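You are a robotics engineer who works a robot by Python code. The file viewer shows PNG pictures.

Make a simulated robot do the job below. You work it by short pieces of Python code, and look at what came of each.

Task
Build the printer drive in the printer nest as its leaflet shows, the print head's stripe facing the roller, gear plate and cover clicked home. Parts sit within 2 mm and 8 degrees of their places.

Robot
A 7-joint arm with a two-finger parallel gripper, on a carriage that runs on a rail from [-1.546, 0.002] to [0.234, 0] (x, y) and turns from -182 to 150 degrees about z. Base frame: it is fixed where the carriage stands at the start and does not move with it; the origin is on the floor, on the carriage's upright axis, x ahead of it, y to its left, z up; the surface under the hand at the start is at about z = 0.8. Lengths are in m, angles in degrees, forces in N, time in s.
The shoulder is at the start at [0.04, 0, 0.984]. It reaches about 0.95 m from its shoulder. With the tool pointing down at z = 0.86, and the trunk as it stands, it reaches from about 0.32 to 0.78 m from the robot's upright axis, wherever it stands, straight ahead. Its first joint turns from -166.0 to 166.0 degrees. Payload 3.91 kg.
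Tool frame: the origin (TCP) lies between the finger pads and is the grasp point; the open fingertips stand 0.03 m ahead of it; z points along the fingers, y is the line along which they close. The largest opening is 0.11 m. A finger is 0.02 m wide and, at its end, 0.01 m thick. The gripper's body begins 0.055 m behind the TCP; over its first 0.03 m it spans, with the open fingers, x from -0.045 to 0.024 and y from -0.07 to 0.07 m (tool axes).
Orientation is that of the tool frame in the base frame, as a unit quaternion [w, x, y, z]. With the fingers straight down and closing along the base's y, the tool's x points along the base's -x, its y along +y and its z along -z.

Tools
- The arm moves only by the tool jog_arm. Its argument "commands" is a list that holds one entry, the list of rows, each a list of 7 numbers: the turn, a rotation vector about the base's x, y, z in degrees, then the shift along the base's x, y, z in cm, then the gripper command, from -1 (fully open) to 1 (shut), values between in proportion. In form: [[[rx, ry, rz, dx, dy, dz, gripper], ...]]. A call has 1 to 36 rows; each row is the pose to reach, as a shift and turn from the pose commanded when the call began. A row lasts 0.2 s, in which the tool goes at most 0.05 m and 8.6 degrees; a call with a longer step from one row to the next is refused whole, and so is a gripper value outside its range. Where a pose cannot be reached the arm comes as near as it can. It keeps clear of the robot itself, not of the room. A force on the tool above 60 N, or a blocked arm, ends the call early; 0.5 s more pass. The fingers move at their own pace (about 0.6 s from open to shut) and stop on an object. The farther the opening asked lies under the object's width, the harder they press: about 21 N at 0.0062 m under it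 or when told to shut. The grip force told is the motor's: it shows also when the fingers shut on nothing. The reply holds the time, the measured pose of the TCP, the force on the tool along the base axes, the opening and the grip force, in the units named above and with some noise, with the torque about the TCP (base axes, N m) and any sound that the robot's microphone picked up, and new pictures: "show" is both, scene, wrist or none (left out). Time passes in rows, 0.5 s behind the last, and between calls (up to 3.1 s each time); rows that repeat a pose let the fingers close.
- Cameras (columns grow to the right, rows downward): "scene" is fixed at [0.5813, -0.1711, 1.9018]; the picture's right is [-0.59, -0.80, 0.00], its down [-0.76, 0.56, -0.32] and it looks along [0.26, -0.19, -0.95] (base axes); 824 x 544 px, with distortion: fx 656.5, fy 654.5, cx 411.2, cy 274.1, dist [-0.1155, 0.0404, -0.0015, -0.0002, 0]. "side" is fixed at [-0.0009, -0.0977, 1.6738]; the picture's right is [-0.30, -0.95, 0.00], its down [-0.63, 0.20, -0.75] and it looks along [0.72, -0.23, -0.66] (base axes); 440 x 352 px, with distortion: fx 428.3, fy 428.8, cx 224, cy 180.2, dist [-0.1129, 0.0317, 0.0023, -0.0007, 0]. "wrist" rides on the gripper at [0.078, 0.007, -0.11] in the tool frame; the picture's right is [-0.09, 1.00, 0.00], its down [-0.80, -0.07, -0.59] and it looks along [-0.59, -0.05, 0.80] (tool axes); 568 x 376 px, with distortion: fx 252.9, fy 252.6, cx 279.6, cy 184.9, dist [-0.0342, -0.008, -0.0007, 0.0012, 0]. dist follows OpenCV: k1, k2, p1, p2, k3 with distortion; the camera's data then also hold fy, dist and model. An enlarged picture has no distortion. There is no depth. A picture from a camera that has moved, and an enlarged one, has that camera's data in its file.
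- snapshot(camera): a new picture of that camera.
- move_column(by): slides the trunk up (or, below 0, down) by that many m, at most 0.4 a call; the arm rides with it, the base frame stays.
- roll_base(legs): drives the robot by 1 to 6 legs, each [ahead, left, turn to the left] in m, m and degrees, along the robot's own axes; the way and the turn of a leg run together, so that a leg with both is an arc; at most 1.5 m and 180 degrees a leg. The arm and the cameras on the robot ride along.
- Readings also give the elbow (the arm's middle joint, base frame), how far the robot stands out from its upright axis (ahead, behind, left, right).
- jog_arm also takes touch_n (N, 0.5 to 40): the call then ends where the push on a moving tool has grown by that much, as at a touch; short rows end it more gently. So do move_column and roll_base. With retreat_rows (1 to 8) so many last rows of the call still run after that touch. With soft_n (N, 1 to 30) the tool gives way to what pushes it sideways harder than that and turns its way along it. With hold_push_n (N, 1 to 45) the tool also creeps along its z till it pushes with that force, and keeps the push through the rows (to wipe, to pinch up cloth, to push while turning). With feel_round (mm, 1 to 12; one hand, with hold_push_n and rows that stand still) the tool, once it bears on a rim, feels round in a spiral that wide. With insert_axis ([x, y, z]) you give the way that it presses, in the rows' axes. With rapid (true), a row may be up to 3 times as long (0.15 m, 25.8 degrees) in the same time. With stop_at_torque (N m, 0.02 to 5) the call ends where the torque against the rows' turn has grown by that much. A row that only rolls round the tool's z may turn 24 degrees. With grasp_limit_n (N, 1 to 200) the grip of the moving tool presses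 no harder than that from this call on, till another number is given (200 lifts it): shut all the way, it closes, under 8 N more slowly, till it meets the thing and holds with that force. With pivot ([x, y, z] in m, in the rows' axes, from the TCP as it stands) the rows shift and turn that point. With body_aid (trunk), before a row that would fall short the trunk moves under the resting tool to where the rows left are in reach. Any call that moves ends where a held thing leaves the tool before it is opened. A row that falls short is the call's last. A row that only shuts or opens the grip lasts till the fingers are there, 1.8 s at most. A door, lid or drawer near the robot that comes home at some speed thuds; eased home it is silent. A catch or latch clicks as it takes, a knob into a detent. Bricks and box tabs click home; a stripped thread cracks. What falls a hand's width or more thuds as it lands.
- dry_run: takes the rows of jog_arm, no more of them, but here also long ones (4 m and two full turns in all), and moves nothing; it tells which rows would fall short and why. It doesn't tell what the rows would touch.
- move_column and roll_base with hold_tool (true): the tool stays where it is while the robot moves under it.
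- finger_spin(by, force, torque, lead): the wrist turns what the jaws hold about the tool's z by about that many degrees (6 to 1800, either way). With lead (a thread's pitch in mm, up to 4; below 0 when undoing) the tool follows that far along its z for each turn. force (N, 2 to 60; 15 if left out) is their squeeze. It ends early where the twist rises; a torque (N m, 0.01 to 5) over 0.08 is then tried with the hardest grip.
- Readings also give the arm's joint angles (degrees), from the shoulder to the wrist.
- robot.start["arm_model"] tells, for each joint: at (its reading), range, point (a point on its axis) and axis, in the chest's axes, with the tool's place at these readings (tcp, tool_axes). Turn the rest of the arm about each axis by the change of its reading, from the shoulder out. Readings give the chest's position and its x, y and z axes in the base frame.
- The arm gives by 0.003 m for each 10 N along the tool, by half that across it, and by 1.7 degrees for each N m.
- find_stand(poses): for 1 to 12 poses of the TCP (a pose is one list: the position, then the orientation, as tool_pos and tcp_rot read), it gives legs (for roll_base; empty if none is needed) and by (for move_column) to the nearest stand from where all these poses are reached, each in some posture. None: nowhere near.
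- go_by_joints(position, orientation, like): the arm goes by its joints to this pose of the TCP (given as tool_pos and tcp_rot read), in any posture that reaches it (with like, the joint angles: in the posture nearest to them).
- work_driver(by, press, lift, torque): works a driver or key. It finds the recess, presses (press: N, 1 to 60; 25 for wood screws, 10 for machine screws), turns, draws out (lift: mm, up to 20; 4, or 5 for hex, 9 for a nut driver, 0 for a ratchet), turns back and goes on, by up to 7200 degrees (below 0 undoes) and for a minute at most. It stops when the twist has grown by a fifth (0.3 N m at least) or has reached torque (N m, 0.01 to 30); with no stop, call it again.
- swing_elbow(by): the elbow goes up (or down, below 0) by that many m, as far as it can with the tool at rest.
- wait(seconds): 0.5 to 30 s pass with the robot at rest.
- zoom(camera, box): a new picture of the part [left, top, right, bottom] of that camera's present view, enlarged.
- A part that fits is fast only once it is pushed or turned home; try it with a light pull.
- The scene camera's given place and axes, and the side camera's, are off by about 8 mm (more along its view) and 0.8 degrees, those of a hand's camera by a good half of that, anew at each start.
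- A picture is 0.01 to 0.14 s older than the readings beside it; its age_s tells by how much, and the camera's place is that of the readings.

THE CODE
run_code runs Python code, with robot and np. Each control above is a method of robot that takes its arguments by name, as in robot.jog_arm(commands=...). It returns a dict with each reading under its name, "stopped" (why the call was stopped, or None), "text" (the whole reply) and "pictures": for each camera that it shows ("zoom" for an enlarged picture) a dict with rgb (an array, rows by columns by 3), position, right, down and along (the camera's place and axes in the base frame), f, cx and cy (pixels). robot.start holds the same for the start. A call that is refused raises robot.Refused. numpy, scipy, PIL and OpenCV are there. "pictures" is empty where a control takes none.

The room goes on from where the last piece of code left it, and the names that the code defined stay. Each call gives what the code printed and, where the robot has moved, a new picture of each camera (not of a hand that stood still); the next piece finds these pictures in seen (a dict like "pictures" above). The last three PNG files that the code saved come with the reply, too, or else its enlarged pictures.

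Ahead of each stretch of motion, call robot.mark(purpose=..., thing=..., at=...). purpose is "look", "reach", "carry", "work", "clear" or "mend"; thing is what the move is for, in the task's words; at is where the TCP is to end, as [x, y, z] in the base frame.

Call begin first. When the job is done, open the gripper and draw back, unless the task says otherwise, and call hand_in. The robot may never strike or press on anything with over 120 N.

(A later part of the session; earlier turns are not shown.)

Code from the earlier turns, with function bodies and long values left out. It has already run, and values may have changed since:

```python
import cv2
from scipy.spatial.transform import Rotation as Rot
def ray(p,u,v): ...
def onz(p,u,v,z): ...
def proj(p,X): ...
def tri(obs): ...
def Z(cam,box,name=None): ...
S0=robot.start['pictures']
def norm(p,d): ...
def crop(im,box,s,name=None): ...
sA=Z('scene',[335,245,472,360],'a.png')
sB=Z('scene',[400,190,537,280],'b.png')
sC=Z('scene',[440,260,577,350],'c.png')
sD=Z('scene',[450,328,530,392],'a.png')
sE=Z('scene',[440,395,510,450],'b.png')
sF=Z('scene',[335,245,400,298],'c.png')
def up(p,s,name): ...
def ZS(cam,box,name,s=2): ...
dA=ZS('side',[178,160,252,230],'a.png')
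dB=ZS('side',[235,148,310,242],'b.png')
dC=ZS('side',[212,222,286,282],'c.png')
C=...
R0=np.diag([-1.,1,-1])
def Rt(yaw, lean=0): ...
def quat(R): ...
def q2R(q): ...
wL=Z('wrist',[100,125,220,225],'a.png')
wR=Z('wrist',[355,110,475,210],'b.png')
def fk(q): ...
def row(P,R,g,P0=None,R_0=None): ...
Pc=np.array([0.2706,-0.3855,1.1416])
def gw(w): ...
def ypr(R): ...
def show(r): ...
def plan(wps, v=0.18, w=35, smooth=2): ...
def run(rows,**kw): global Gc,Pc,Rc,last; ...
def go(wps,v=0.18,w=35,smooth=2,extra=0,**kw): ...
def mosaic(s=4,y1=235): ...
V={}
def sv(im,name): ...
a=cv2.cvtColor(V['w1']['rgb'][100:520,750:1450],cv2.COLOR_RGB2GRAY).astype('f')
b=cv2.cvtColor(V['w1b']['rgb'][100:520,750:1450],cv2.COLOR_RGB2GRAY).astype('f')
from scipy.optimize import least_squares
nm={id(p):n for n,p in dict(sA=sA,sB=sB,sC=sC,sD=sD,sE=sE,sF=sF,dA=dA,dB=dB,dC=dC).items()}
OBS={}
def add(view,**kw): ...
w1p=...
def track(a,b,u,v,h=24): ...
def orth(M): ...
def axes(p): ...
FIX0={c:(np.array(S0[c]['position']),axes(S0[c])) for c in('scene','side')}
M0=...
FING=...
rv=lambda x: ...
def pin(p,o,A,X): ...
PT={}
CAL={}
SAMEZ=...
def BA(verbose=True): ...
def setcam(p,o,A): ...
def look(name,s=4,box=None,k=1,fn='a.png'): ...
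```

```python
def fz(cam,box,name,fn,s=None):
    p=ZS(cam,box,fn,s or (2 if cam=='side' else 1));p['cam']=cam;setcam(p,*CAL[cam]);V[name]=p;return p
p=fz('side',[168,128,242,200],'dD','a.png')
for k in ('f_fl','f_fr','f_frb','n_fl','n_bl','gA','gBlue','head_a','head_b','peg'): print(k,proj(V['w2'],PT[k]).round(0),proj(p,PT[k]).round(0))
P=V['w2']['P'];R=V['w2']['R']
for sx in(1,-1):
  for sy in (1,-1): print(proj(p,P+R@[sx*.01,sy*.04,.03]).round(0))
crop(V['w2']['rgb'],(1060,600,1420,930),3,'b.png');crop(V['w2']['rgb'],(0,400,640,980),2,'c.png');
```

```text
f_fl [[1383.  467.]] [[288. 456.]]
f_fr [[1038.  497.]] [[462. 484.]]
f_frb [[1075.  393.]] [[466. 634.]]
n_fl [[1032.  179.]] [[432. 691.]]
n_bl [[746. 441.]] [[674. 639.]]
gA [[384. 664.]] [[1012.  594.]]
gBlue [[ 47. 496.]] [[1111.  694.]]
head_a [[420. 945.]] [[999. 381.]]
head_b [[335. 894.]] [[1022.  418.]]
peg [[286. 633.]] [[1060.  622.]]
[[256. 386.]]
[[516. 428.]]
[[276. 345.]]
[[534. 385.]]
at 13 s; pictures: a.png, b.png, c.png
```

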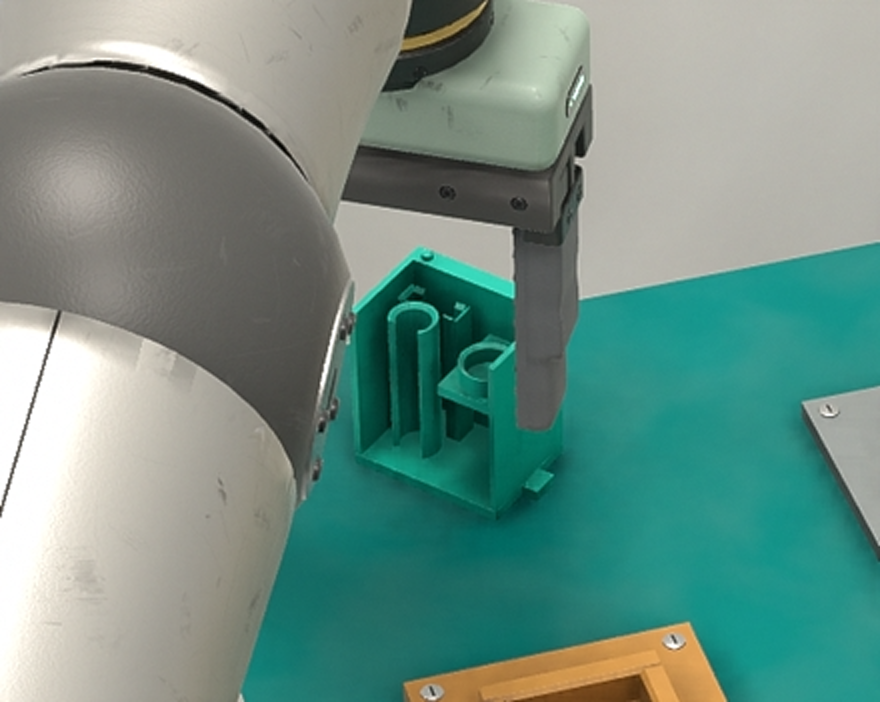

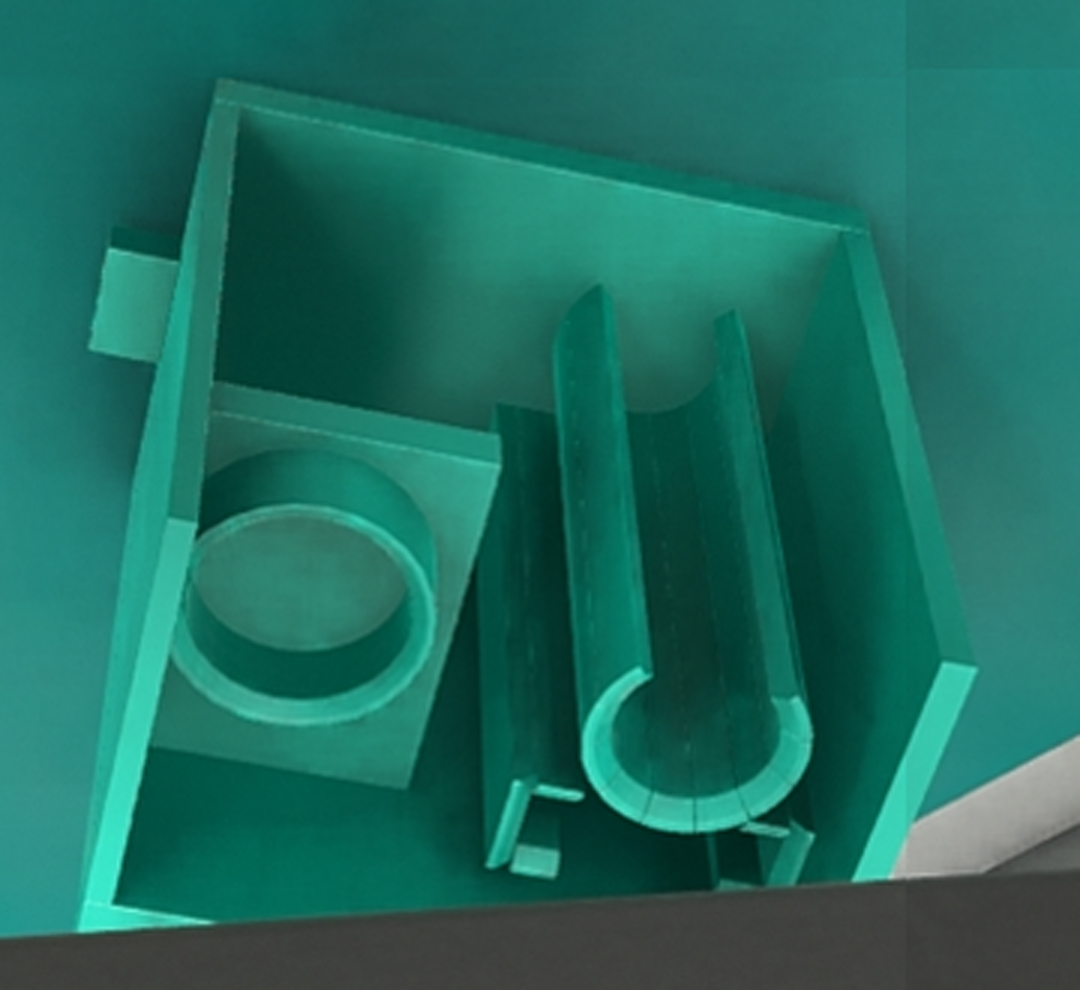

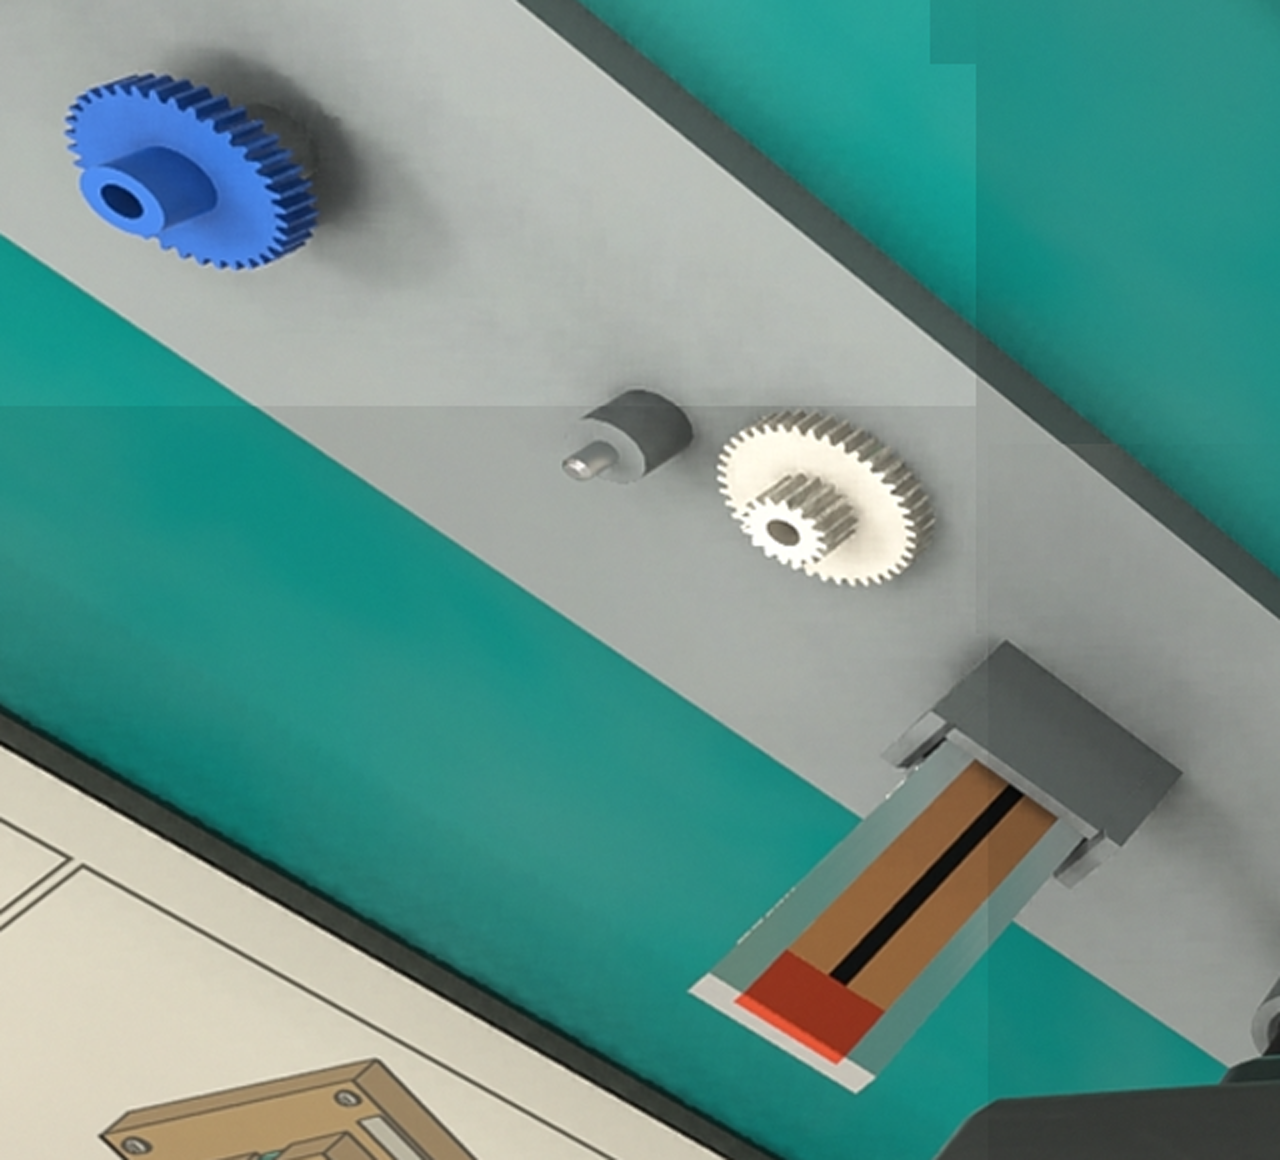

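```python
def cc(box,k,u,v): return (box[0]+(u+.5)/k-.5,box[1]+(v+.5)/k-.5)
b=(1060,600);c=(0,400)
add('w2',n_fl=(1032.5,184),n_bl=(750,444),gBlue=cc(c,2,122,201),gA=cc(c,2,783,532),peg=cc(c,2,577,467),head_a=cc(c,2,856,1093),
    g_fl=cc(b,3,977,667),g_fr=cc(b,3,168,517),g_frb=cc(b,3,218,78),g_flb=cc(b,3,860,208))
add('w2',head_b=cc(c,2,689,991))
add('dD',g_fr=(496,368),g_frb=(496,519),g_flb=(355,463),n_fl=(432,691),n_bl=(674,639),r_fl=(829,410))
FING+= [('w2',1,-1,943,610),('w2',-1,-1,969,716),('w2',1,1,1477,565),('w2',-1,1,1468,681)]
BA()
```

```text
mount [  72.33    3.28 -109.25] [-0.41  0.34 -0.21] sd [0.53 0.53 0.5 ] pt sd [0.46 0.43 0.93]
w1b dP [ 0.01 -0.08 -0.12] dR [0.01 0.01 0.03] vs cmd [-0.29 -0.18  0.18] rms 0.54
w2 dP [-0.02  0.07  0.11] dR [ 0.01 -0.01 -0.03] vs cmd [-0.72 -0.83 -0.79] rms 0.22
fing [[-0.7, -2.3], [2.7, 5.4], [-1.4, -2.0], [-1.7, 1.9], [-2.4, -1.3], [0.8, -0.7], [1.3, -2.9], [0.0, 1.8], [0.5, -3.0], [3.4, 5.0], [-0.5, -1.3], [-1.3, 2.3]]
  big dA f_fr [-3.5  0.4]
  big dB motor [-0.1  3.1]
  big dD g_fr [-2.3  2.1]
n_fl [ 0.8625 -0.3185  0.8097]
n_bl [ 0.8622 -0.3943  0.8097]
n_br [ 0.7666 -0.3935  0.8097]
n_fr [ 0.767  -0.318   0.8097]
r_fl [ 0.9568 -0.4786  0.8022]
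r_br [ 0.6715 -0.5334  0.8022]
r_fr [ 0.6717 -0.4775  0.8023]
p_bl [ 0.7104 -0.4282  0.8021]
p_br [ 0.6489 -0.4279  0.8021]
f_pinL [ 0.9517 -0.3161  0.8604]
f_pinR [ 0.9296 -0.3518  0.8602]
f_bl [ 0.9583 -0.3133  0.8581]
f_br [ 0.9301 -0.359   0.8581]
f_fl [ 0.9243 -0.2924  0.8581]
f_fr [ 0.8962 -0.3384  0.8581]
f_frb [ 0.896  -0.3384  0.7971]
roll_top [ 0.9291 -0.5066  0.8791]
head_a [ 0.8906 -0.5075  0.8603]
head_b [ 0.8727 -0.5077  0.86  ]
gA [ 0.8462 -0.4975  0.8132]
peg [ 0.8288 -0.5056  0.8152]
gBlue [ 0.7893 -0.5053  0.8212]
gB [ 0.7493 -0.5052  0.8212]
motor [ 0.6981 -0.5003  0.826 ]
pl_bl [ 0.7006 -0.4162  0.8127]
pl_br [ 0.6473 -0.4139  0.8127]
pl_fr [ 0.6489 -0.3745  0.8127]
pl_fl [ 0.7022 -0.3765  0.8128]
pl_pin1 [ 0.6639 -0.4008  0.8283]
pl_pin2 [ 0.6778 -0.3991  0.8281]
c_bl [ 0.6294 -0.3458  0.8187]
c_br [ 0.5799 -0.3261  0.8186]
c_fr [ 0.5944 -0.289   0.8186]
c_fl [ 0.6441 -0.3087  0.8187]
p_fl [ 0.7108 -0.3824  0.8022]
g_fr [ 0.944  -0.3624  0.8582]
g_frb [ 0.9438 -0.3622  0.7971]
g_flb [ 0.9851 -0.3275  0.7954]
at 13 s; pictures: none, as the robot has not moved
```

```python
a=onz(V['w2'],*OBS[('w2','g_fl')],0.8581);b_=onz(V['w2'],*OBS[('w2','g_fr')],0.8581)
a2=onz(V['w2'],*OBS[('w2','g_flb')],0.7971);b2=onz(V['w2'],*OBS[('w2','g_frb')],0.7971)
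az=lambda d:np.degrees(np.arctan2(d[1],d[0]))
print(a,b_,az(a-b_),np.linalg.norm(a-b_),az(a2-b2),np.linalg.norm(a2-b2))
fy=(az(a-b_)+az(a2-b2))/2
Rz=lambda a:Rot.from_euler('z',a,degrees=True).as_matrix()
FC=(a+b_)/2+Rz(fy)@[0,-0.0199,0];print(FC,fy)
def tip(T,R,d=0.03): return np.array(T,float)-R[:,2]*d
def wd(P,R): return np.linalg.norm(np.array(P)-R[:,2]*0.205-[0.2749,-0.0171,1.0739])
Rf=Rt(fy-90,18)
Pg=tip([FC[0],FC[1],0.846],Rf,0.018);Ppre=Pg-Rf[:,2]*0.04
print(wd(Pg,Rf),wd(Ppre,Rf),Ppre+Rf[:,2]*.03)
robot.mark(purpose='reach',thing='printer frame',at=Pg.tolist())
go([(Ppre,Rf,gw(0.08))],v=0.06,w=25,smooth=3)
look('w3');
```

```text
[ 0.98492621 -0.3272755   0.8581    ] [ 0.94400848 -0.3623854   0.8581    ] 40.63160850240682 0.05391628002953707 40.824760272752194 0.053363812923987286
[ 0.97745152 -0.35991094  0.8581    ] 40.7281843875795
0.7191076948028962 0.7081396706067062 [ 0.97180603 -0.35335398  0.87262958]
time: 14.7 | tool_pos: [0.9665, -0.3461, 0.9029] | wrist_force: [0.7, 0.0, -0.2] | torque: [-0.05, -0.01, -0.01] | width: 0.0789 | gripper_force: 0.1 | joint angles: [-0.3, 65.1, 2.3, 47.3, -12.2, 51.8, 32.0] | joints allow a turn about the tool's z of: [160.0, -220.0] | chest position: [0.2386, -0.0003, 1.0739]
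   ypr [-4.945e+01  1.797e+01  4.000e-02] cmd [ 0.9658 -0.3463  0.9012] err mm [0.7 0.2 1.7] stopped None
at 15 s; pictures: scene, wrist, side, a.png
```

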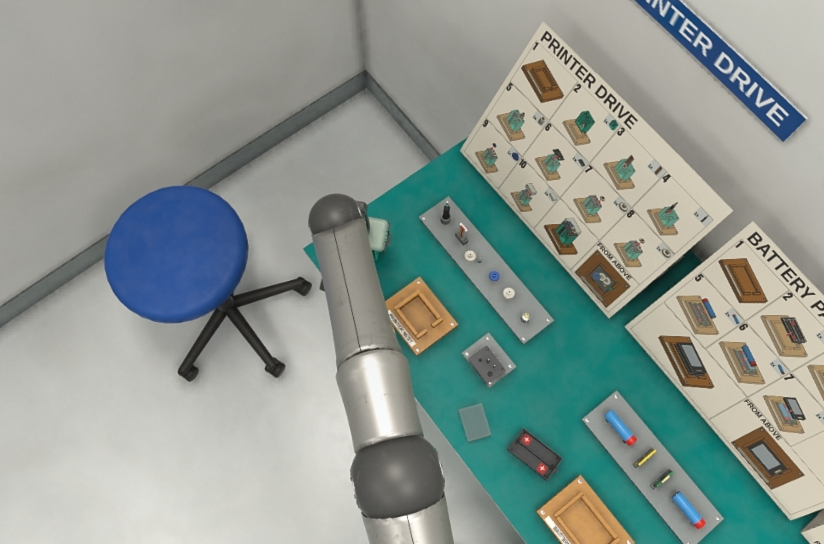

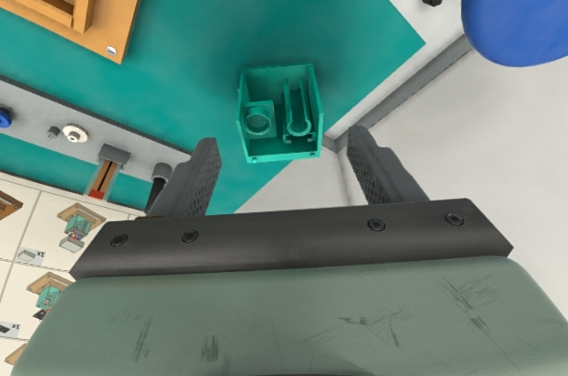

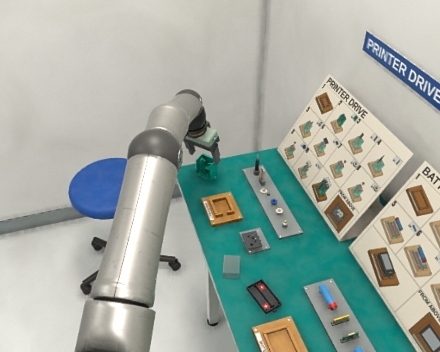

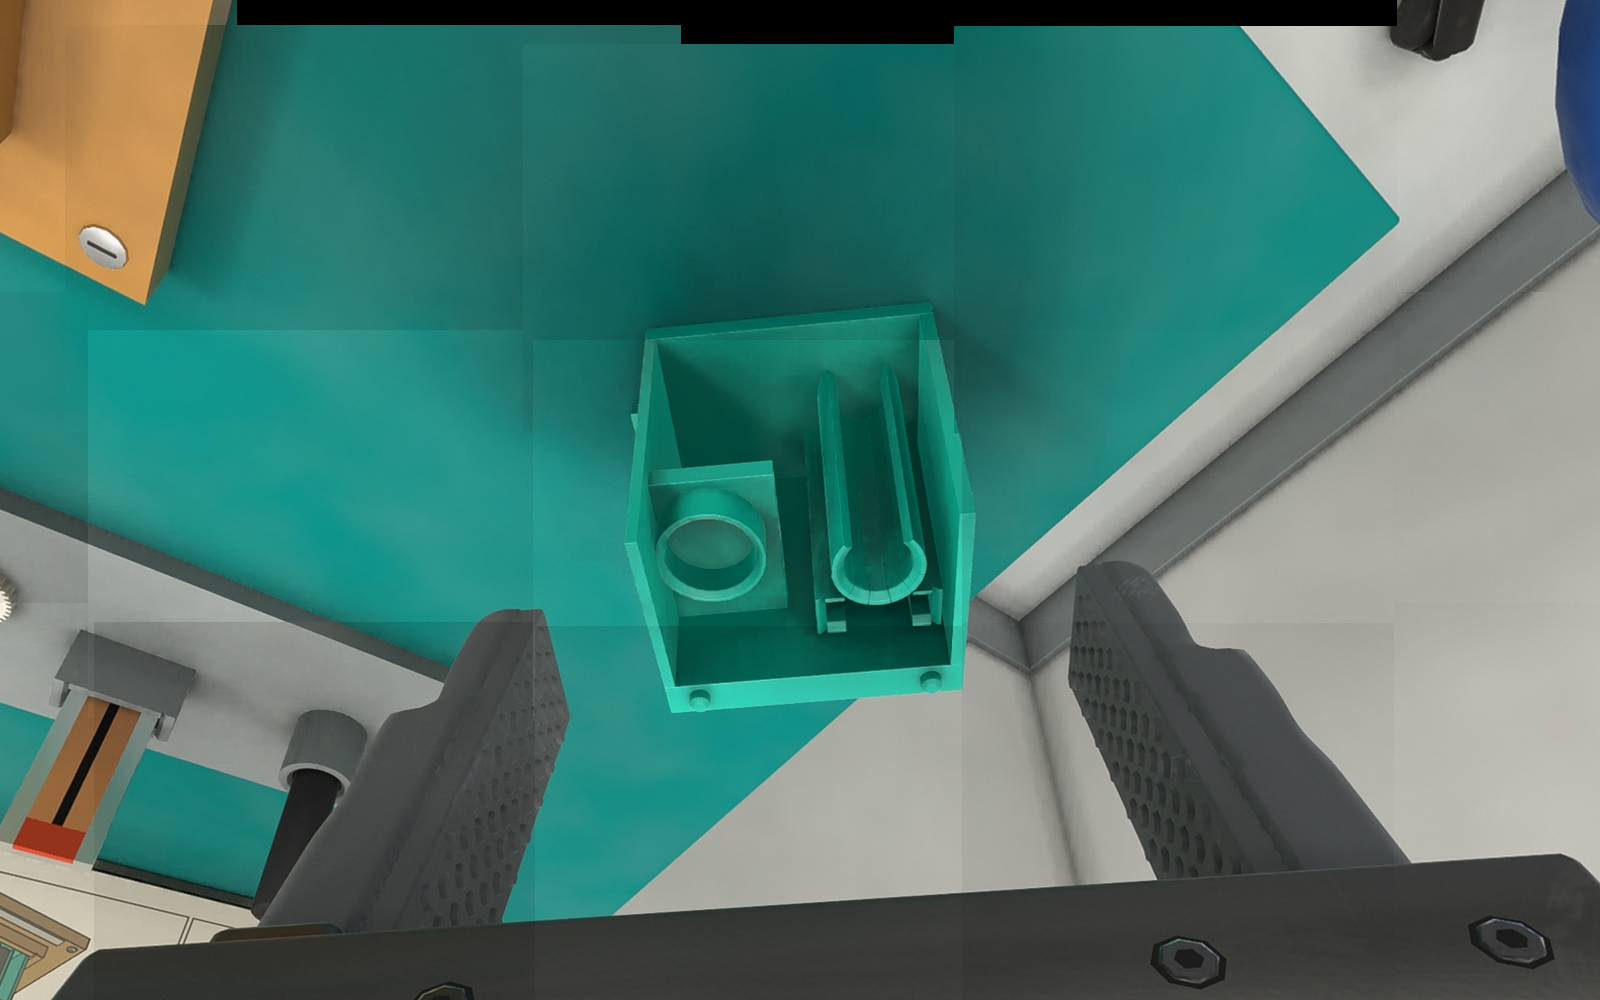

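```python
add('w3',n_bl=(502,248),g_fl=(1375,512),g_fr=(1024,543),g_frb=(1047,328),g_flb=(1331,303),g_br=(1071,712.5),g_bl=(1362,689))
add('dD',g_bl=(419,247))
SAMEZ+=[('g_fl','g_fr','g_bl','f_fl','f_bl'),('g_frb','g_flb','f_frb')]
for k in [('dA','f_fr'),('dB','motor'),('dD','g_fr')]: OBS.pop(k)
BA(False)
for k in PT:
    if k[:2] in('g_','n_'): print(k,PT[k].round(4))
zt=PT['g_fl'][2]
q={k:onz(V['w3'],*OBS[('w3',k)],zt) for k in('g_fl','g_fr','g_br','g_bl')}
print(np.mean(list(q.values()),0),az(q['g_fl']-q['g_fr']),az(q['g_bl']-q['g_br']),az(q['g_fl']-q['g_bl'])-90,[np.linalg.norm(q[a]-q[b]).round(4) for a,b in(('g_fl','g_fr'),('g_bl','g_br'),('g_fl','g_bl'),('g_fr','g_br'))])
crop(V['w3']['rgb'],(1000,290,1400,730),3,'a.png');
```

```text
mount [  73.37    3.11 -109.05] [-0.45 -0.03 -0.26] sd [0.47 0.47 0.5 ] pt sd [0.4  0.39 0.77]
w1b dP [ 0.06 -0.03 -0.05] dR [0.04 0.01 0.01] vs cmd [-0.24 -0.13  0.25] rms 0.44
w2 dP [ 0.13 -0.08  0.7 ] dR [-0.04 -0.01 -0.02] vs cmd [-0.57 -0.98 -0.2 ] rms 0.33
w3 dP [-0.21  0.1  -0.56] dR [0.01 0.01 0.01] vs cmd [0.54 0.33 1.17] rms 0.3
fing [[0.0, -2.2], [3.4, 5.0], [-1.7, -1.6], [-2.2, 1.7], [-1.7, -1.2], [1.5, -1.2], [0.9, -2.4], [-0.7, 1.7], [1.1, -2.8], [4.0, 4.6], [-0.7, -0.9], [-1.7, 2.2]]
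  big dA f_frb [-2.4  0.8]
n_fl [ 0.8629 -0.3187  0.8115]
n_bl [ 0.8626 -0.3943  0.8115]
n_br [ 0.767  -0.3934  0.8115]
n_fr [ 0.7673 -0.3181  0.8115]
g_fr [ 0.9438 -0.3622  0.8601]
g_frb [ 0.9441 -0.3623  0.7988]
g_flb [ 0.9848 -0.3276  0.7987]
g_fl [ 0.9845 -0.3272  0.86  ]
g_bl [ 1.0106 -0.3575  0.86  ]
[ 0.9771982  -0.35991448  0.86003561] 40.89244003284386 40.94388185610201 40.827303142535214 [np.float64(0.0537), np.float64(0.0539), np.float64(0.0401), np.float64(0.0401)]
at 15 s; pictures: a.png
```

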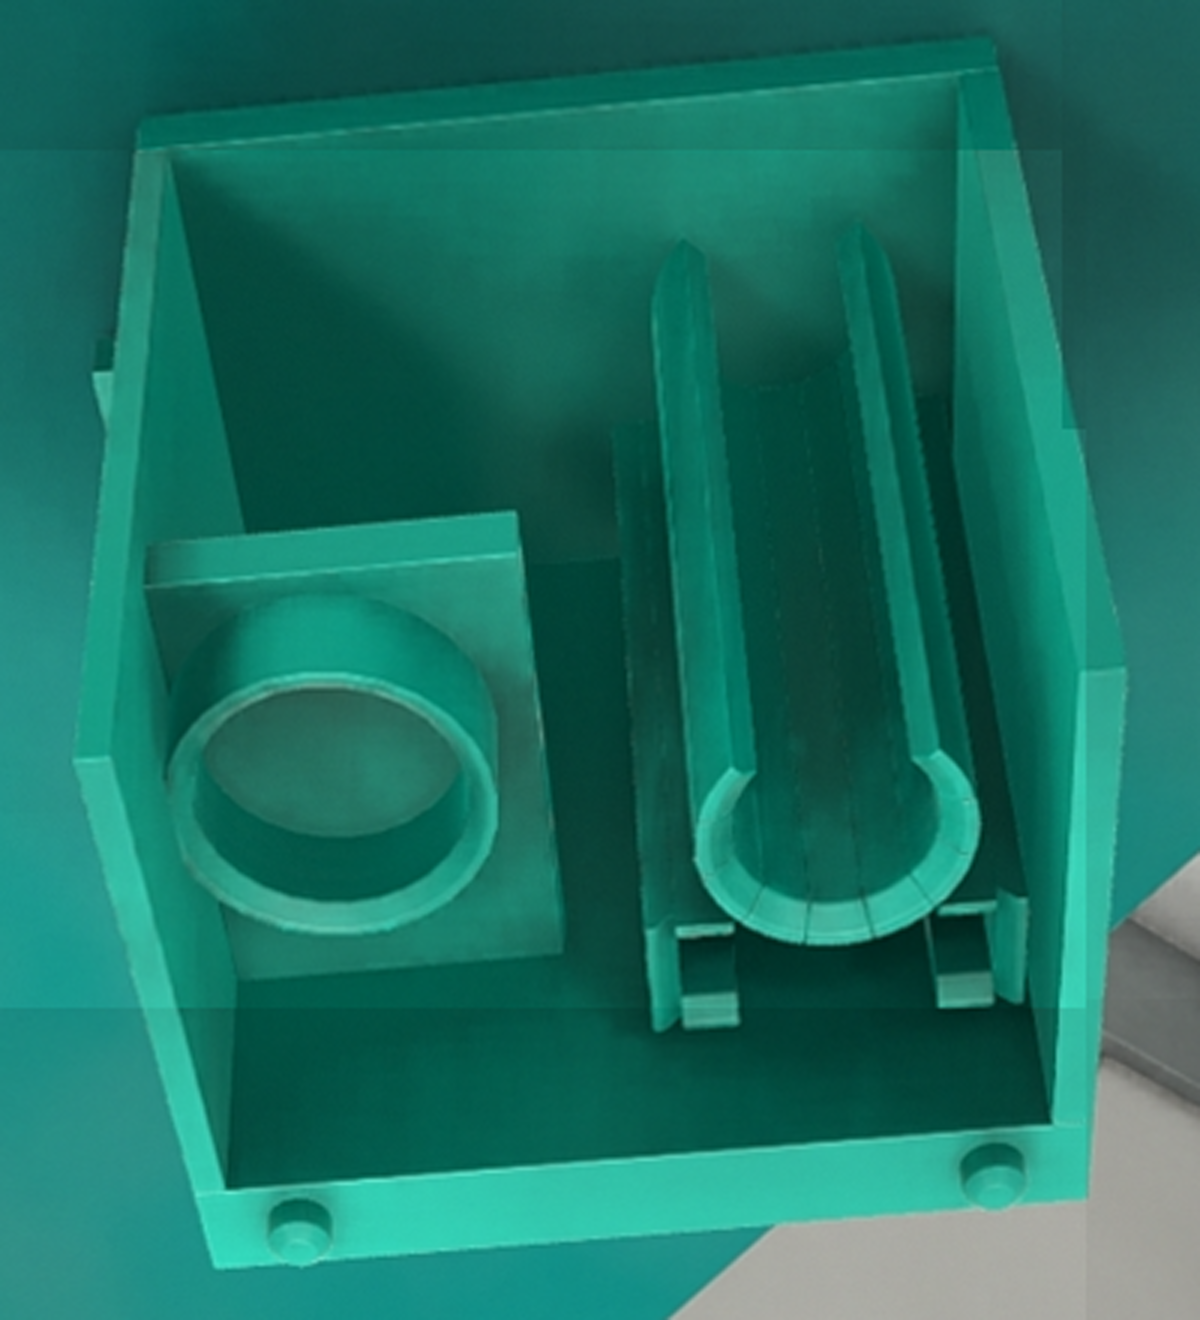

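```python
Rf=Rt(40.9-90,18);Pg=tip([0.9772,-0.3599,0.847],Rf,0.018)
def gogrip(wps,g=1.0,v=0.05,smooth=2,**kw):
    rows=plan(wps,v,35,smooth);rows.append(rows[-1][:6]+[g])
    d=robot.dry_run(commands=[rows])['text']
    if 'every row is in reach' not in d: raise Exception(d)
    return run(rows,**kw)
gogrip([(Pg,Rf,gw(0.066))],grasp_limit_n=18)
look('w4',box=(800,300,1600,1000));
```

```text
time: 16.8 | tool_pos: [0.9745, -0.3567, 0.8652] | wrist_force: [-0.3, 0.3, -0.6] | torque: [-0.02, -0.01, -0.01] | width: 0.0535 | gripper_force: 16.8 | joint angles: [0.1, 71.0, 2.3, 41.3, -12.1, 51.7, 30.9] | joints allow a turn about the tool's z of: [150.0, -210.0] | chest position: [0.2387, -0.0004, 1.0739]
   ypr [-49.12  17.99   0.25] cmd [ 0.9736 -0.3557  0.8641] err mm [ 0.9 -1.   1.1] stopped None
at 17 s; pictures: scene, wrist, side, a.png
```

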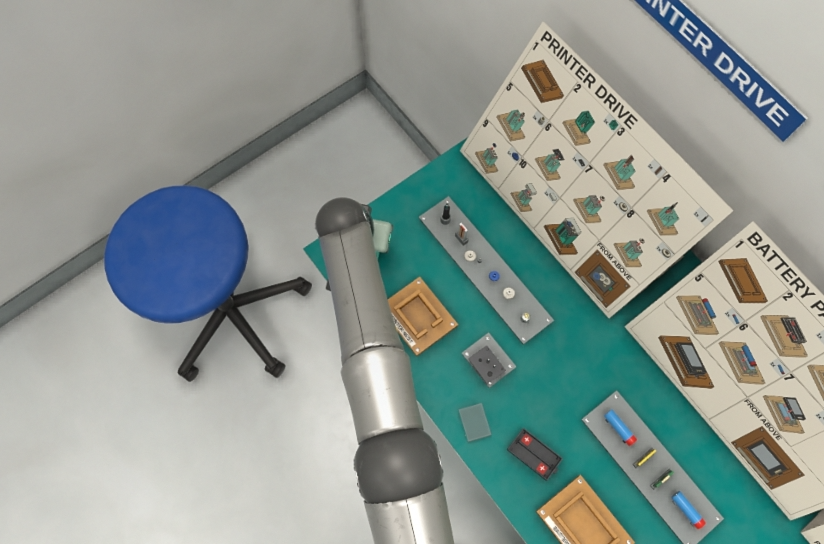

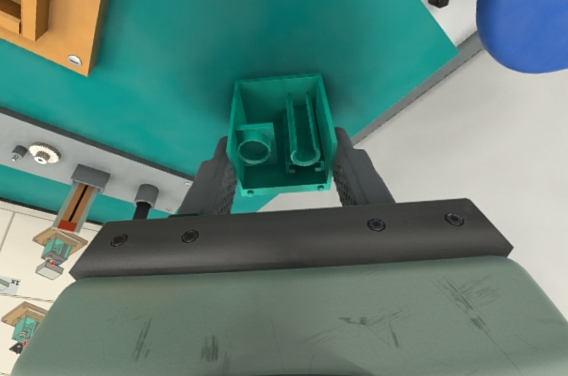

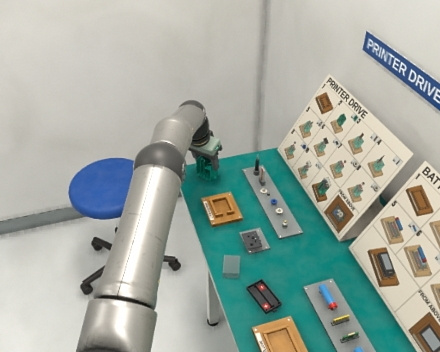

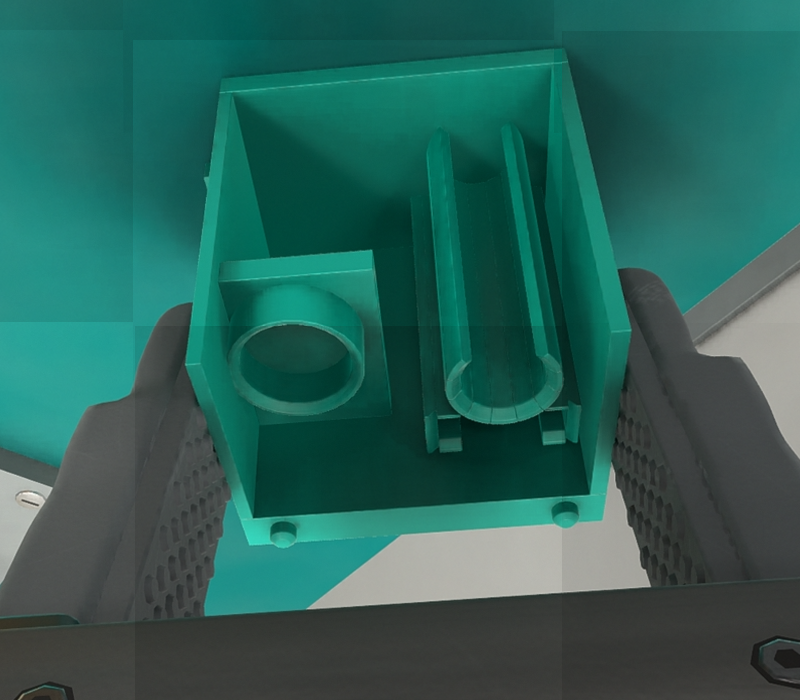

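```python
add('sA',nw_bl=(486,208),nw_fl=(366,292));add('dA',nw_bl=(562,349));add('w2',nw_bl=(707,365),nw_fl=(920,156))
print(tri([(V[v],*OBS[(v,'nw_bl')]) for v in('sA','dA','w2')]),tri([(V[v],*OBS[(v,'nw_fl')]) for v in('sA','w2')]))
zw=tri([(V[v],*OBS[(v,'nw_bl')]) for v in('sA','dA','w2')])[0][2]
assert zw<0.827
NC=np.mean([PT[k] for k in('n_fl','n_bl','n_br','n_fr')],0);NY=-0.38
Rn=Rt(NY-90,18);Pn=tip([NC[0],NC[1],0.847+(zw+0.005-0.7987)],Rn,0.018)
robot.mark(purpose='carry',thing='printer frame',at=tip([NC[0],NC[1],0.859],Rn,0.018).tolist())
go([(Pc+[-0.012,0.003,0.036],Rf,1,0.08),(Pn+[0.004,0,0.008],Rn,1),(Pn,Rn,1,0.02)],v=0.14,smooth=3)
look('w5');
```

```text
(array([ 0.84897788, -0.38398854,  0.82162891]), array([0.0004, 0.0002, 0.0003])) (array([ 0.84941721, -0.32908914,  0.82371907]), array([0.0003, 0.0003]))
time: 19.9 | tool_pos: [0.8142, -0.3501, 0.8932] | wrist_force: [0.4, 0.4, -0.6] | torque: [0.01, 0.01, -0.02] | width: 0.0534 | gripper_force: 16.9 | joint angles: [-6.3, 49.1, -12.8, 83.0, -9.9, 40.9, 71.1] | joints allow a turn about the tool's z of: [140.0, -270.0] | chest position: [0.2387, -0.0004, 1.074]
   ypr [-90.11  17.9    0.18] cmd [ 0.815  -0.3506  0.892 ] err mm [-0.8  0.5  1.2] stopped None
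at 20 s; pictures: scene, wrist, side, a.png
```

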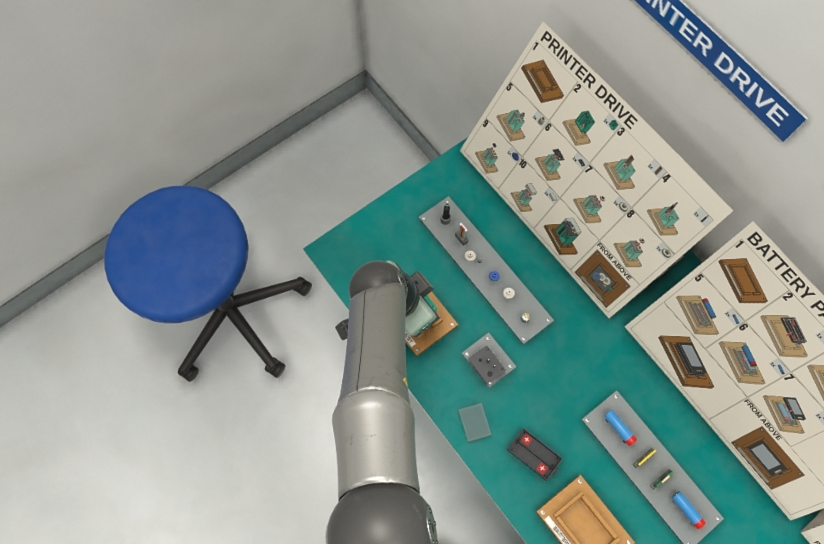

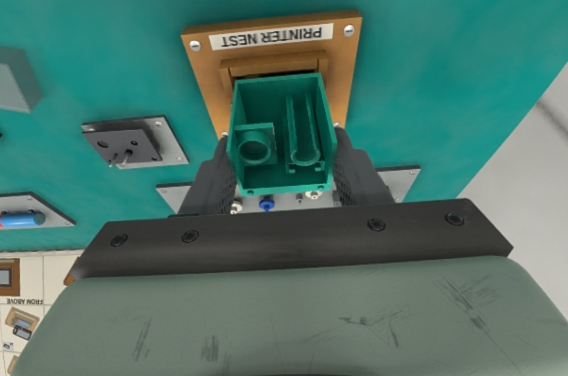

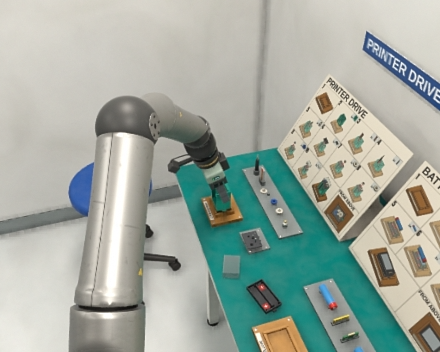

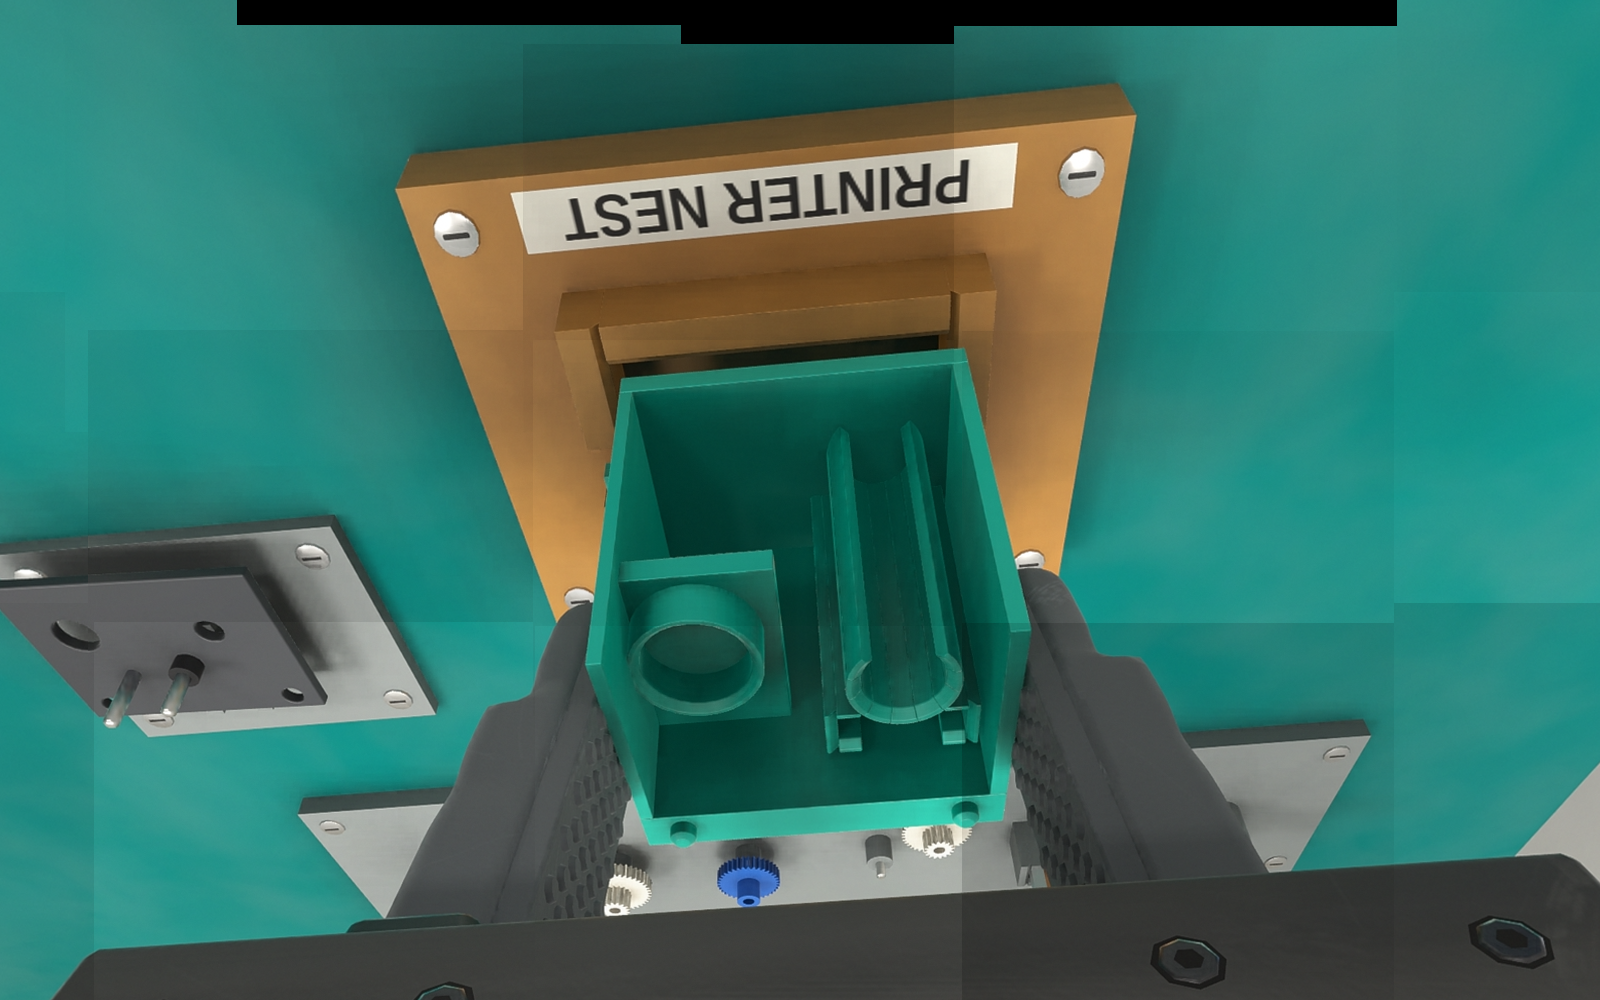

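```python
def o4(u,v): return (u+400,v)
add('w5',n_fr=o4(456,236),n_fl=o4(1082.5,174.5),n_bl=o4(1029,565),n_br=o4(579,602.5),p_fl=o4(311.5,558.5),p_bl=o4(397,701.5),p_br=o4(157.5,720),
  r_fr=o4(330,829),r_fl=o4(1338,756),r_bl=o4(1276,864),gBlue=o4(748.5,901),gA=o4(939,850),gB=o4(615,910),peg=o4(881,876),pl_pin1=o4(110,724),pl_pin2=o4(168,713),
  pl_bl=o4(322,702),pl_fl=o4(241,574),nw_fl=o4(997,290))
add('sB',r_bl=(287,67))
for v in V:
    if V[v].get('cam')=='wrist' and 'Pm' not in V[v]:
        V[v]['Pm']=V[v]['P'].copy();V[v]['Rm']=V[v]['R'].copy()
        V[v]['P']=(V[v]['Pm']+V[v]['Pc'])/2;V[v]['R']=orth(V[v]['Rm']+V[v]['Rc'])
BA(False)
for v in ('w1b','w2','w3','w5'): print(v,'vs meas',((CAL['T'+v][0]-V[v]['Pm'])*1000).round(2))
for k in PT:
    if k[:2] in('n_','nw') or k in('gA','gB','gBlue','head_a','head_b','roll_top','g_frb'): print(k,PT[k].round(4))
def pnp(obs,P0,R_0,sr=0.02):
    # obs: (view dict, local point, uv)
    def f(x):
        R=rv(x[3:])@R_0
        return np.concatenate([(proj(p,P0+x[:3]+R@np.array(L))[0]-uv)/(1.5 if p['cam']=='side' else 0.8) for p,L,uv in obs]+[x[3:]/sr,x[:3]/0.01])
    s=least_squares(f,np.zeros(6),x_scale=1e-3)
    R=rv(s.x[3:])@R_0;sd=np.sqrt(np.diag(np.linalg.inv(s.jac.T@s.jac)))
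    print('pose',(P0+s.x[:3]).round(4),'zyx',Rot.from_matrix(R).as_euler('ZYX',degrees=True).round(2),'sd mm',(sd[:3]*1000).round(2),'res',s.fun[:-6].round(1))
    return P0+s.x[:3],R
FM=dict(fl=(.027,.02,.061),fr=(-.027,.02,.061),bl=(.027,-.02,.061),br=(-.027,-.02,.061),flb=(.027,.02,0),frb=(-.027,.02,0))
NC=np.mean([PT[k] for k in('n_fl','n_bl','n_br','n_fr')],0);print('NC',NC,az(PT['n_fl']+PT['n_bl']-PT['n_fr']-PT['n_br']))
fp=dict(fl=o4(1030.5,630),fr=o4(586,664.5),bl=o4(1003,820),br=o4(649,847),flb=o4(965,348),frb=o4(622,378))
FP,FR=pnp([(V['w5'],FM[k],fp[k]) for k in fp],NC+[0,0,.015],np.eye(3))
p=fz('side',[185,175,259,235],'dE','a.png')
for k in FM: print(k,proj(p,FP+FR@FM[k]).round(0))
```

```text
mount [  72.33    3.44 -110.41] [-0.35  0.57 -0.23] sd [0.34 0.32 0.45] pt sd [0.35 0.34 0.58]
w1b dP [ 0.03 -0.01  0.2 ] dR [ 0.01 -0.03 -0.01] vs cmd [-0.12 -0.06  0.35] rms 0.58
w2 dP [-0.48 -0.33  0.1 ] dR [-0.   -0.01 -0.01] vs cmd [-0.83 -0.78 -0.35] rms 0.33
w3 dP [-0.23  0.2  -0.38] dR [ 0.03  0.01 -0.03] vs cmd [0.14 0.31 0.49] rms 0.33
w5 dP [1.4  0.11 0.02] dR [0.04 0.03 0.06] vs cmd [0.99 0.35 0.6 ] rms 0.74
fing [[1.4, -1.8], [4.3, 5.4], [-3.4, -0.7], [-3.4, 2.5], [0.1, -0.9], [2.7, -0.8], [-1.0, -1.6], [-2.0, 2.6], [2.4, -2.4], [4.9, 5.0], [-2.3, -0.0], [-2.8, 3.0]]
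  big dA f_frb [-2.5  1.1]
  big dC p_bl [-0.2 -2.6]
  big w5 r_fr [ 1.9 -1.9]
w1b vs meas [0.18 0.04 0.05]
w2 vs meas [-0.13  0.12  0.55]
w3 vs meas [-0.6   0.09 -1.25]
w5 vs meas [ 1.8  -0.13 -0.55]
n_fl [ 0.8617 -0.3178  0.8117]
n_bl [ 0.8613 -0.3934  0.8116]
n_br [ 0.7657 -0.3928  0.8119]
n_fr [ 0.7661 -0.3175  0.8118]
roll_top [ 0.9282 -0.5057  0.8808]
head_a [ 0.8899 -0.5068  0.8614]
head_b [ 0.872  -0.5069  0.8612]
gA [ 0.8454 -0.4967  0.8144]
gBlue [ 0.7886 -0.5045  0.8226]
gB [ 0.7486 -0.5044  0.8223]
g_frb [ 0.9427 -0.3612  0.7989]
nw_bl [ 0.8477 -0.3831  0.8216]
nw_fl [ 0.8481 -0.3283  0.8228]
NC [ 0.81368651 -0.35540044  0.81176743] -0.27896456535425374
pose [ 0.816  -0.3542  0.8275] zyx [-0.25  0.02  0.5 ] sd mm [0.09 0.13 0.14] res [ 1.8  0.2 -1.7  0.4 -0.1 -0.3  0.5 -3.3  1.4  0.8 -2.   2. ]
fl [[314.  82.]]
fr [[381. 233.]]
bl [[476.  49.]]
br [[548. 198.]]
flb [[316. 269.]]
frb [[380. 421.]]
at 20 s; pictures: a.png
```

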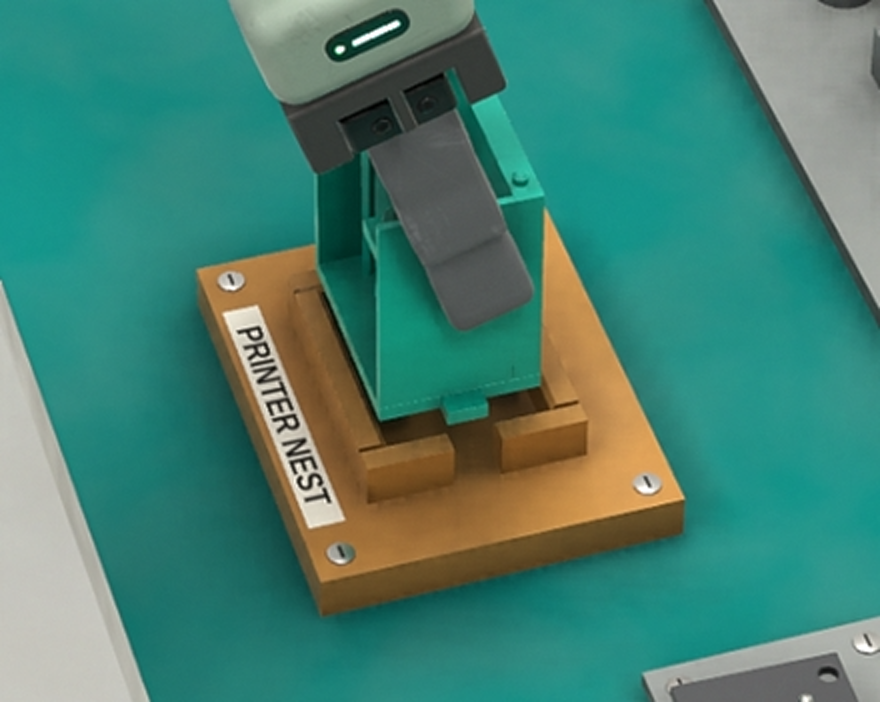

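```python
import inspect
SIGP=0.0007
def BA(verbose=False):
    cnt={}
    for (v,k) in OBS: cnt.setdefault(k,[]).append(v)
    keys=[k for k in cnt if len({v if V[v]['cam']=='wrist' else V[v]['cam'] for v in cnt[k]})>1]
    for k in keys:
        if k not in PT: PT[k]=tri([(V[v],*OBS[(v,k)][:2]) for v in cnt[k]])[0]
    wv=[v for v in V if V[v].get('cam')=='wrist' and any(v==a for a,_ in OBS)]
    byv={}
    for v,k in OBS:
        if k in keys: byv.setdefault(v,[]).append(k)
    idx={v:[keys.index(k) for k in ks] for v,ks in byv.items()};uv={v:np.array([OBS[(v,k)] for k in ks],float) for v,ks in byv.items()}
    n0=18+6*len(wv);GZ=[[keys.index(k) for k in g if k in keys] for g in SAMEZ]
    def cams(x):
        c={};Rs=Rot.from_rotvec(x[:n0].reshape(-1,6)[:,3:]).as_matrix();Ts=x[:n0].reshape(-1,6)[:,:3]
        for i,n in enumerate(('scene','side')): c[n]=(FIX0[n][0]+Ts[i],Rs[i]@FIX0[n][1])
        c['mount']=(M0[0]+Ts[2],Rs[2]@M0[1])
        for i,v in enumerate(wv):
            P=V[v]['P']+Ts[3+i];R=Rs[3+i]@V[v]['R']
            c[v]=(P+R@c['mount'][0],R@c['mount'][1]);c['T'+v]=(P,R)
        return c
    def res(x,det=False):
        c=cams(x);X=x[n0:-1].reshape(-1,3);out=[];D={}
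        for v in byv:
            e=pin(V[v],*c[v if v in wv else V[v]['cam']],X[idx[v]])-uv[v];D[v]=e
            out.append(e.ravel()/(1.2 if V[v]['cam']=='side' else 0.8))
        e=np.array([pin(V[v],*c['mount'],[sx*(.01+x[-1]),sy*V[v]['width']/2,.03])-[u,w] for v,sx,sy,u,w in FING]);D['fing']=e
        out.append(e.ravel()/3)
        out.append(x[:12]/np.tile([.008]*3+[.014]*3,2));out.append(x[12:18]/([.0045]*3+[.008]*3))
        out.append(x[18:n0]/np.tile([SIGP]*3+[.002]*3,len(wv)))
        for g in GZ:
            if len(g)>1: z=X[g,2];out.append((z-z.mean())/0.0002)
        return D if det else np.concatenate(out)
    x0=np.concatenate([np.zeros(n0)]+[PT[k] for k in keys]+[[0]])
    s=least_squares(res,x0,x_scale=1e-3,max_nfev=6)
    s=least_squares(res,s.x,x_scale=1e-3,loss='soft_l1',f_scale=2.5,max_nfev=8)
    c=cams(s.x);CAL.update(c)
    sd=np.sqrt(np.diag(np.linalg.inv(s.jac.T@s.jac)))
    for i,k in enumerate(keys): PT[k]=s.x[n0+3*i:n0+3*i+3]
    for v in V:
        if 'cam' in V[v] and (v in c or V[v]['cam']!='wrist'): setcam(V[v],*c[v if v in wv else V[v]['cam']])
    D=res(s.x,True)
    print('mount',(c['mount'][0]*1000).round(2),np.degrees(s.x[15:18]).round(2),'sd',(sd[12:15]*1000).round(2),'padhalf',round(10+s.x[-1]*1000,2),'fing rms',D['fing'].std().round(2))
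    for i,v in enumerate(wv): print(v,'vs meas',((c['T'+v][0]-V[v]['Pm'])*1000).round(2),'vs cmd',((c['T'+v][0]-V[v]['Pc'])*1000).round(2),np.degrees(Rot.from_matrix(c['T'+v][1]@V[v]['Rc'].T).as_rotvec()).round(2),'rms',D[v].std().round(2))
    for v in byv:
        for k,e in zip(byv[v],D[v]):
            if np.linalg.norm(e)>2.5: print('  big',v,k,e.round(1))
add('dE',n_fl=(231,279),n_br=(648,483),n_fr=(341,552),h_fr=(376,228),h_br=(544,194),h_frb=(380,420))
add('w5',**{'h_'+k:v for k,v in fp.items()})
BA()
def nest():
    global NC,NY
    NC=np.mean([PT[k] for k in('n_fl','n_bl','n_br','n_fr')],0);NY=(az(PT['n_fl']+PT['n_bl']-PT['n_fr']-PT['n_br'])+az(PT['n_fl']-PT['n_bl']+PT['n_fr']-PT['n_br'])-90)/2
    print('NC',NC.round(4),round(NY,2))
nest()
for k in('h_fr','h_br','h_frb','g_fr','g_frb','g_fl','g_flb','g_bl','f_bl','f_br','f_fl','f_fr'): print(k,PT[k].round(4))
FM={k:(v[0],v[1],0.0615 if v[2] else 0) for k,v in FM.items()}
FP,FR=pnp([(V[v],FM[k[2:]],OBS[(v,k)]) for v,k in OBS if k[:2]=='h_'],NC+[0,0,.015],np.eye(3))
```

```text
mount [  71.72    3.44 -109.7 ] [-0.33  0.6  -0.26] sd [0.39 0.4  0.45] padhalf 9.55 fing rms 1.49
w1b vs meas [ 0.17 -0.15  0.26] vs cmd [-0.13 -0.25  0.56] [ 0.06  0.01 -0.03] rms 0.63
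w2 vs meas [-0.5   0.01  0.53] vs cmd [-1.2  -0.89 -0.37] [-0.11 -0.01  0.05] rms 0.35
w3 vs meas [-0.95  0.16 -1.59] vs cmd [-0.2   0.39  0.15] [ 0.06  0.02 -0.13] rms 0.34
w5 vs meas [ 2.13  0.11 -0.43] vs cmd [1.32 0.59 0.73] [ 0.12 -0.01  0.22] rms 0.7
  big dA f_frb [-2.7  1. ]
  big w5 r_fr [ 1.9 -1.9]
  big w5 pl_bl [1.6 2. ]
NC [ 0.8139 -0.3557  0.8115] -0.24
h_fr [ 0.79   -0.334   0.8895]
h_br [ 0.7895 -0.3741  0.8892]
h_frb [ 0.7896 -0.3344  0.8273]
g_fr [ 0.9429 -0.3618  0.8597]
g_frb [ 0.9426 -0.3614  0.7987]
g_fl [ 0.9833 -0.3268  0.8597]
g_flb [ 0.983  -0.3268  0.7987]
g_bl [ 1.0089 -0.3566  0.8596]
f_bl [ 0.9571 -0.3129  0.8597]
f_br [ 0.929  -0.3585  0.8597]
f_fl [ 0.9232 -0.292   0.8597]
f_fr [ 0.8962 -0.3384  0.8581]
pose [ 0.8162 -0.3547  0.827 ] zyx [-0.36  0.21  0.26] sd mm [0.09 0.12 0.12] res [ 2.4  2.4  2.   1.7  0.3  1.3  3.6 -0.3 -1.7 -0.   0.7  1.2 -0.2 -1.5
  0.9  0.1 -2.1  0.8]
at 20 s; pictures: none, as the robot has not moved
```

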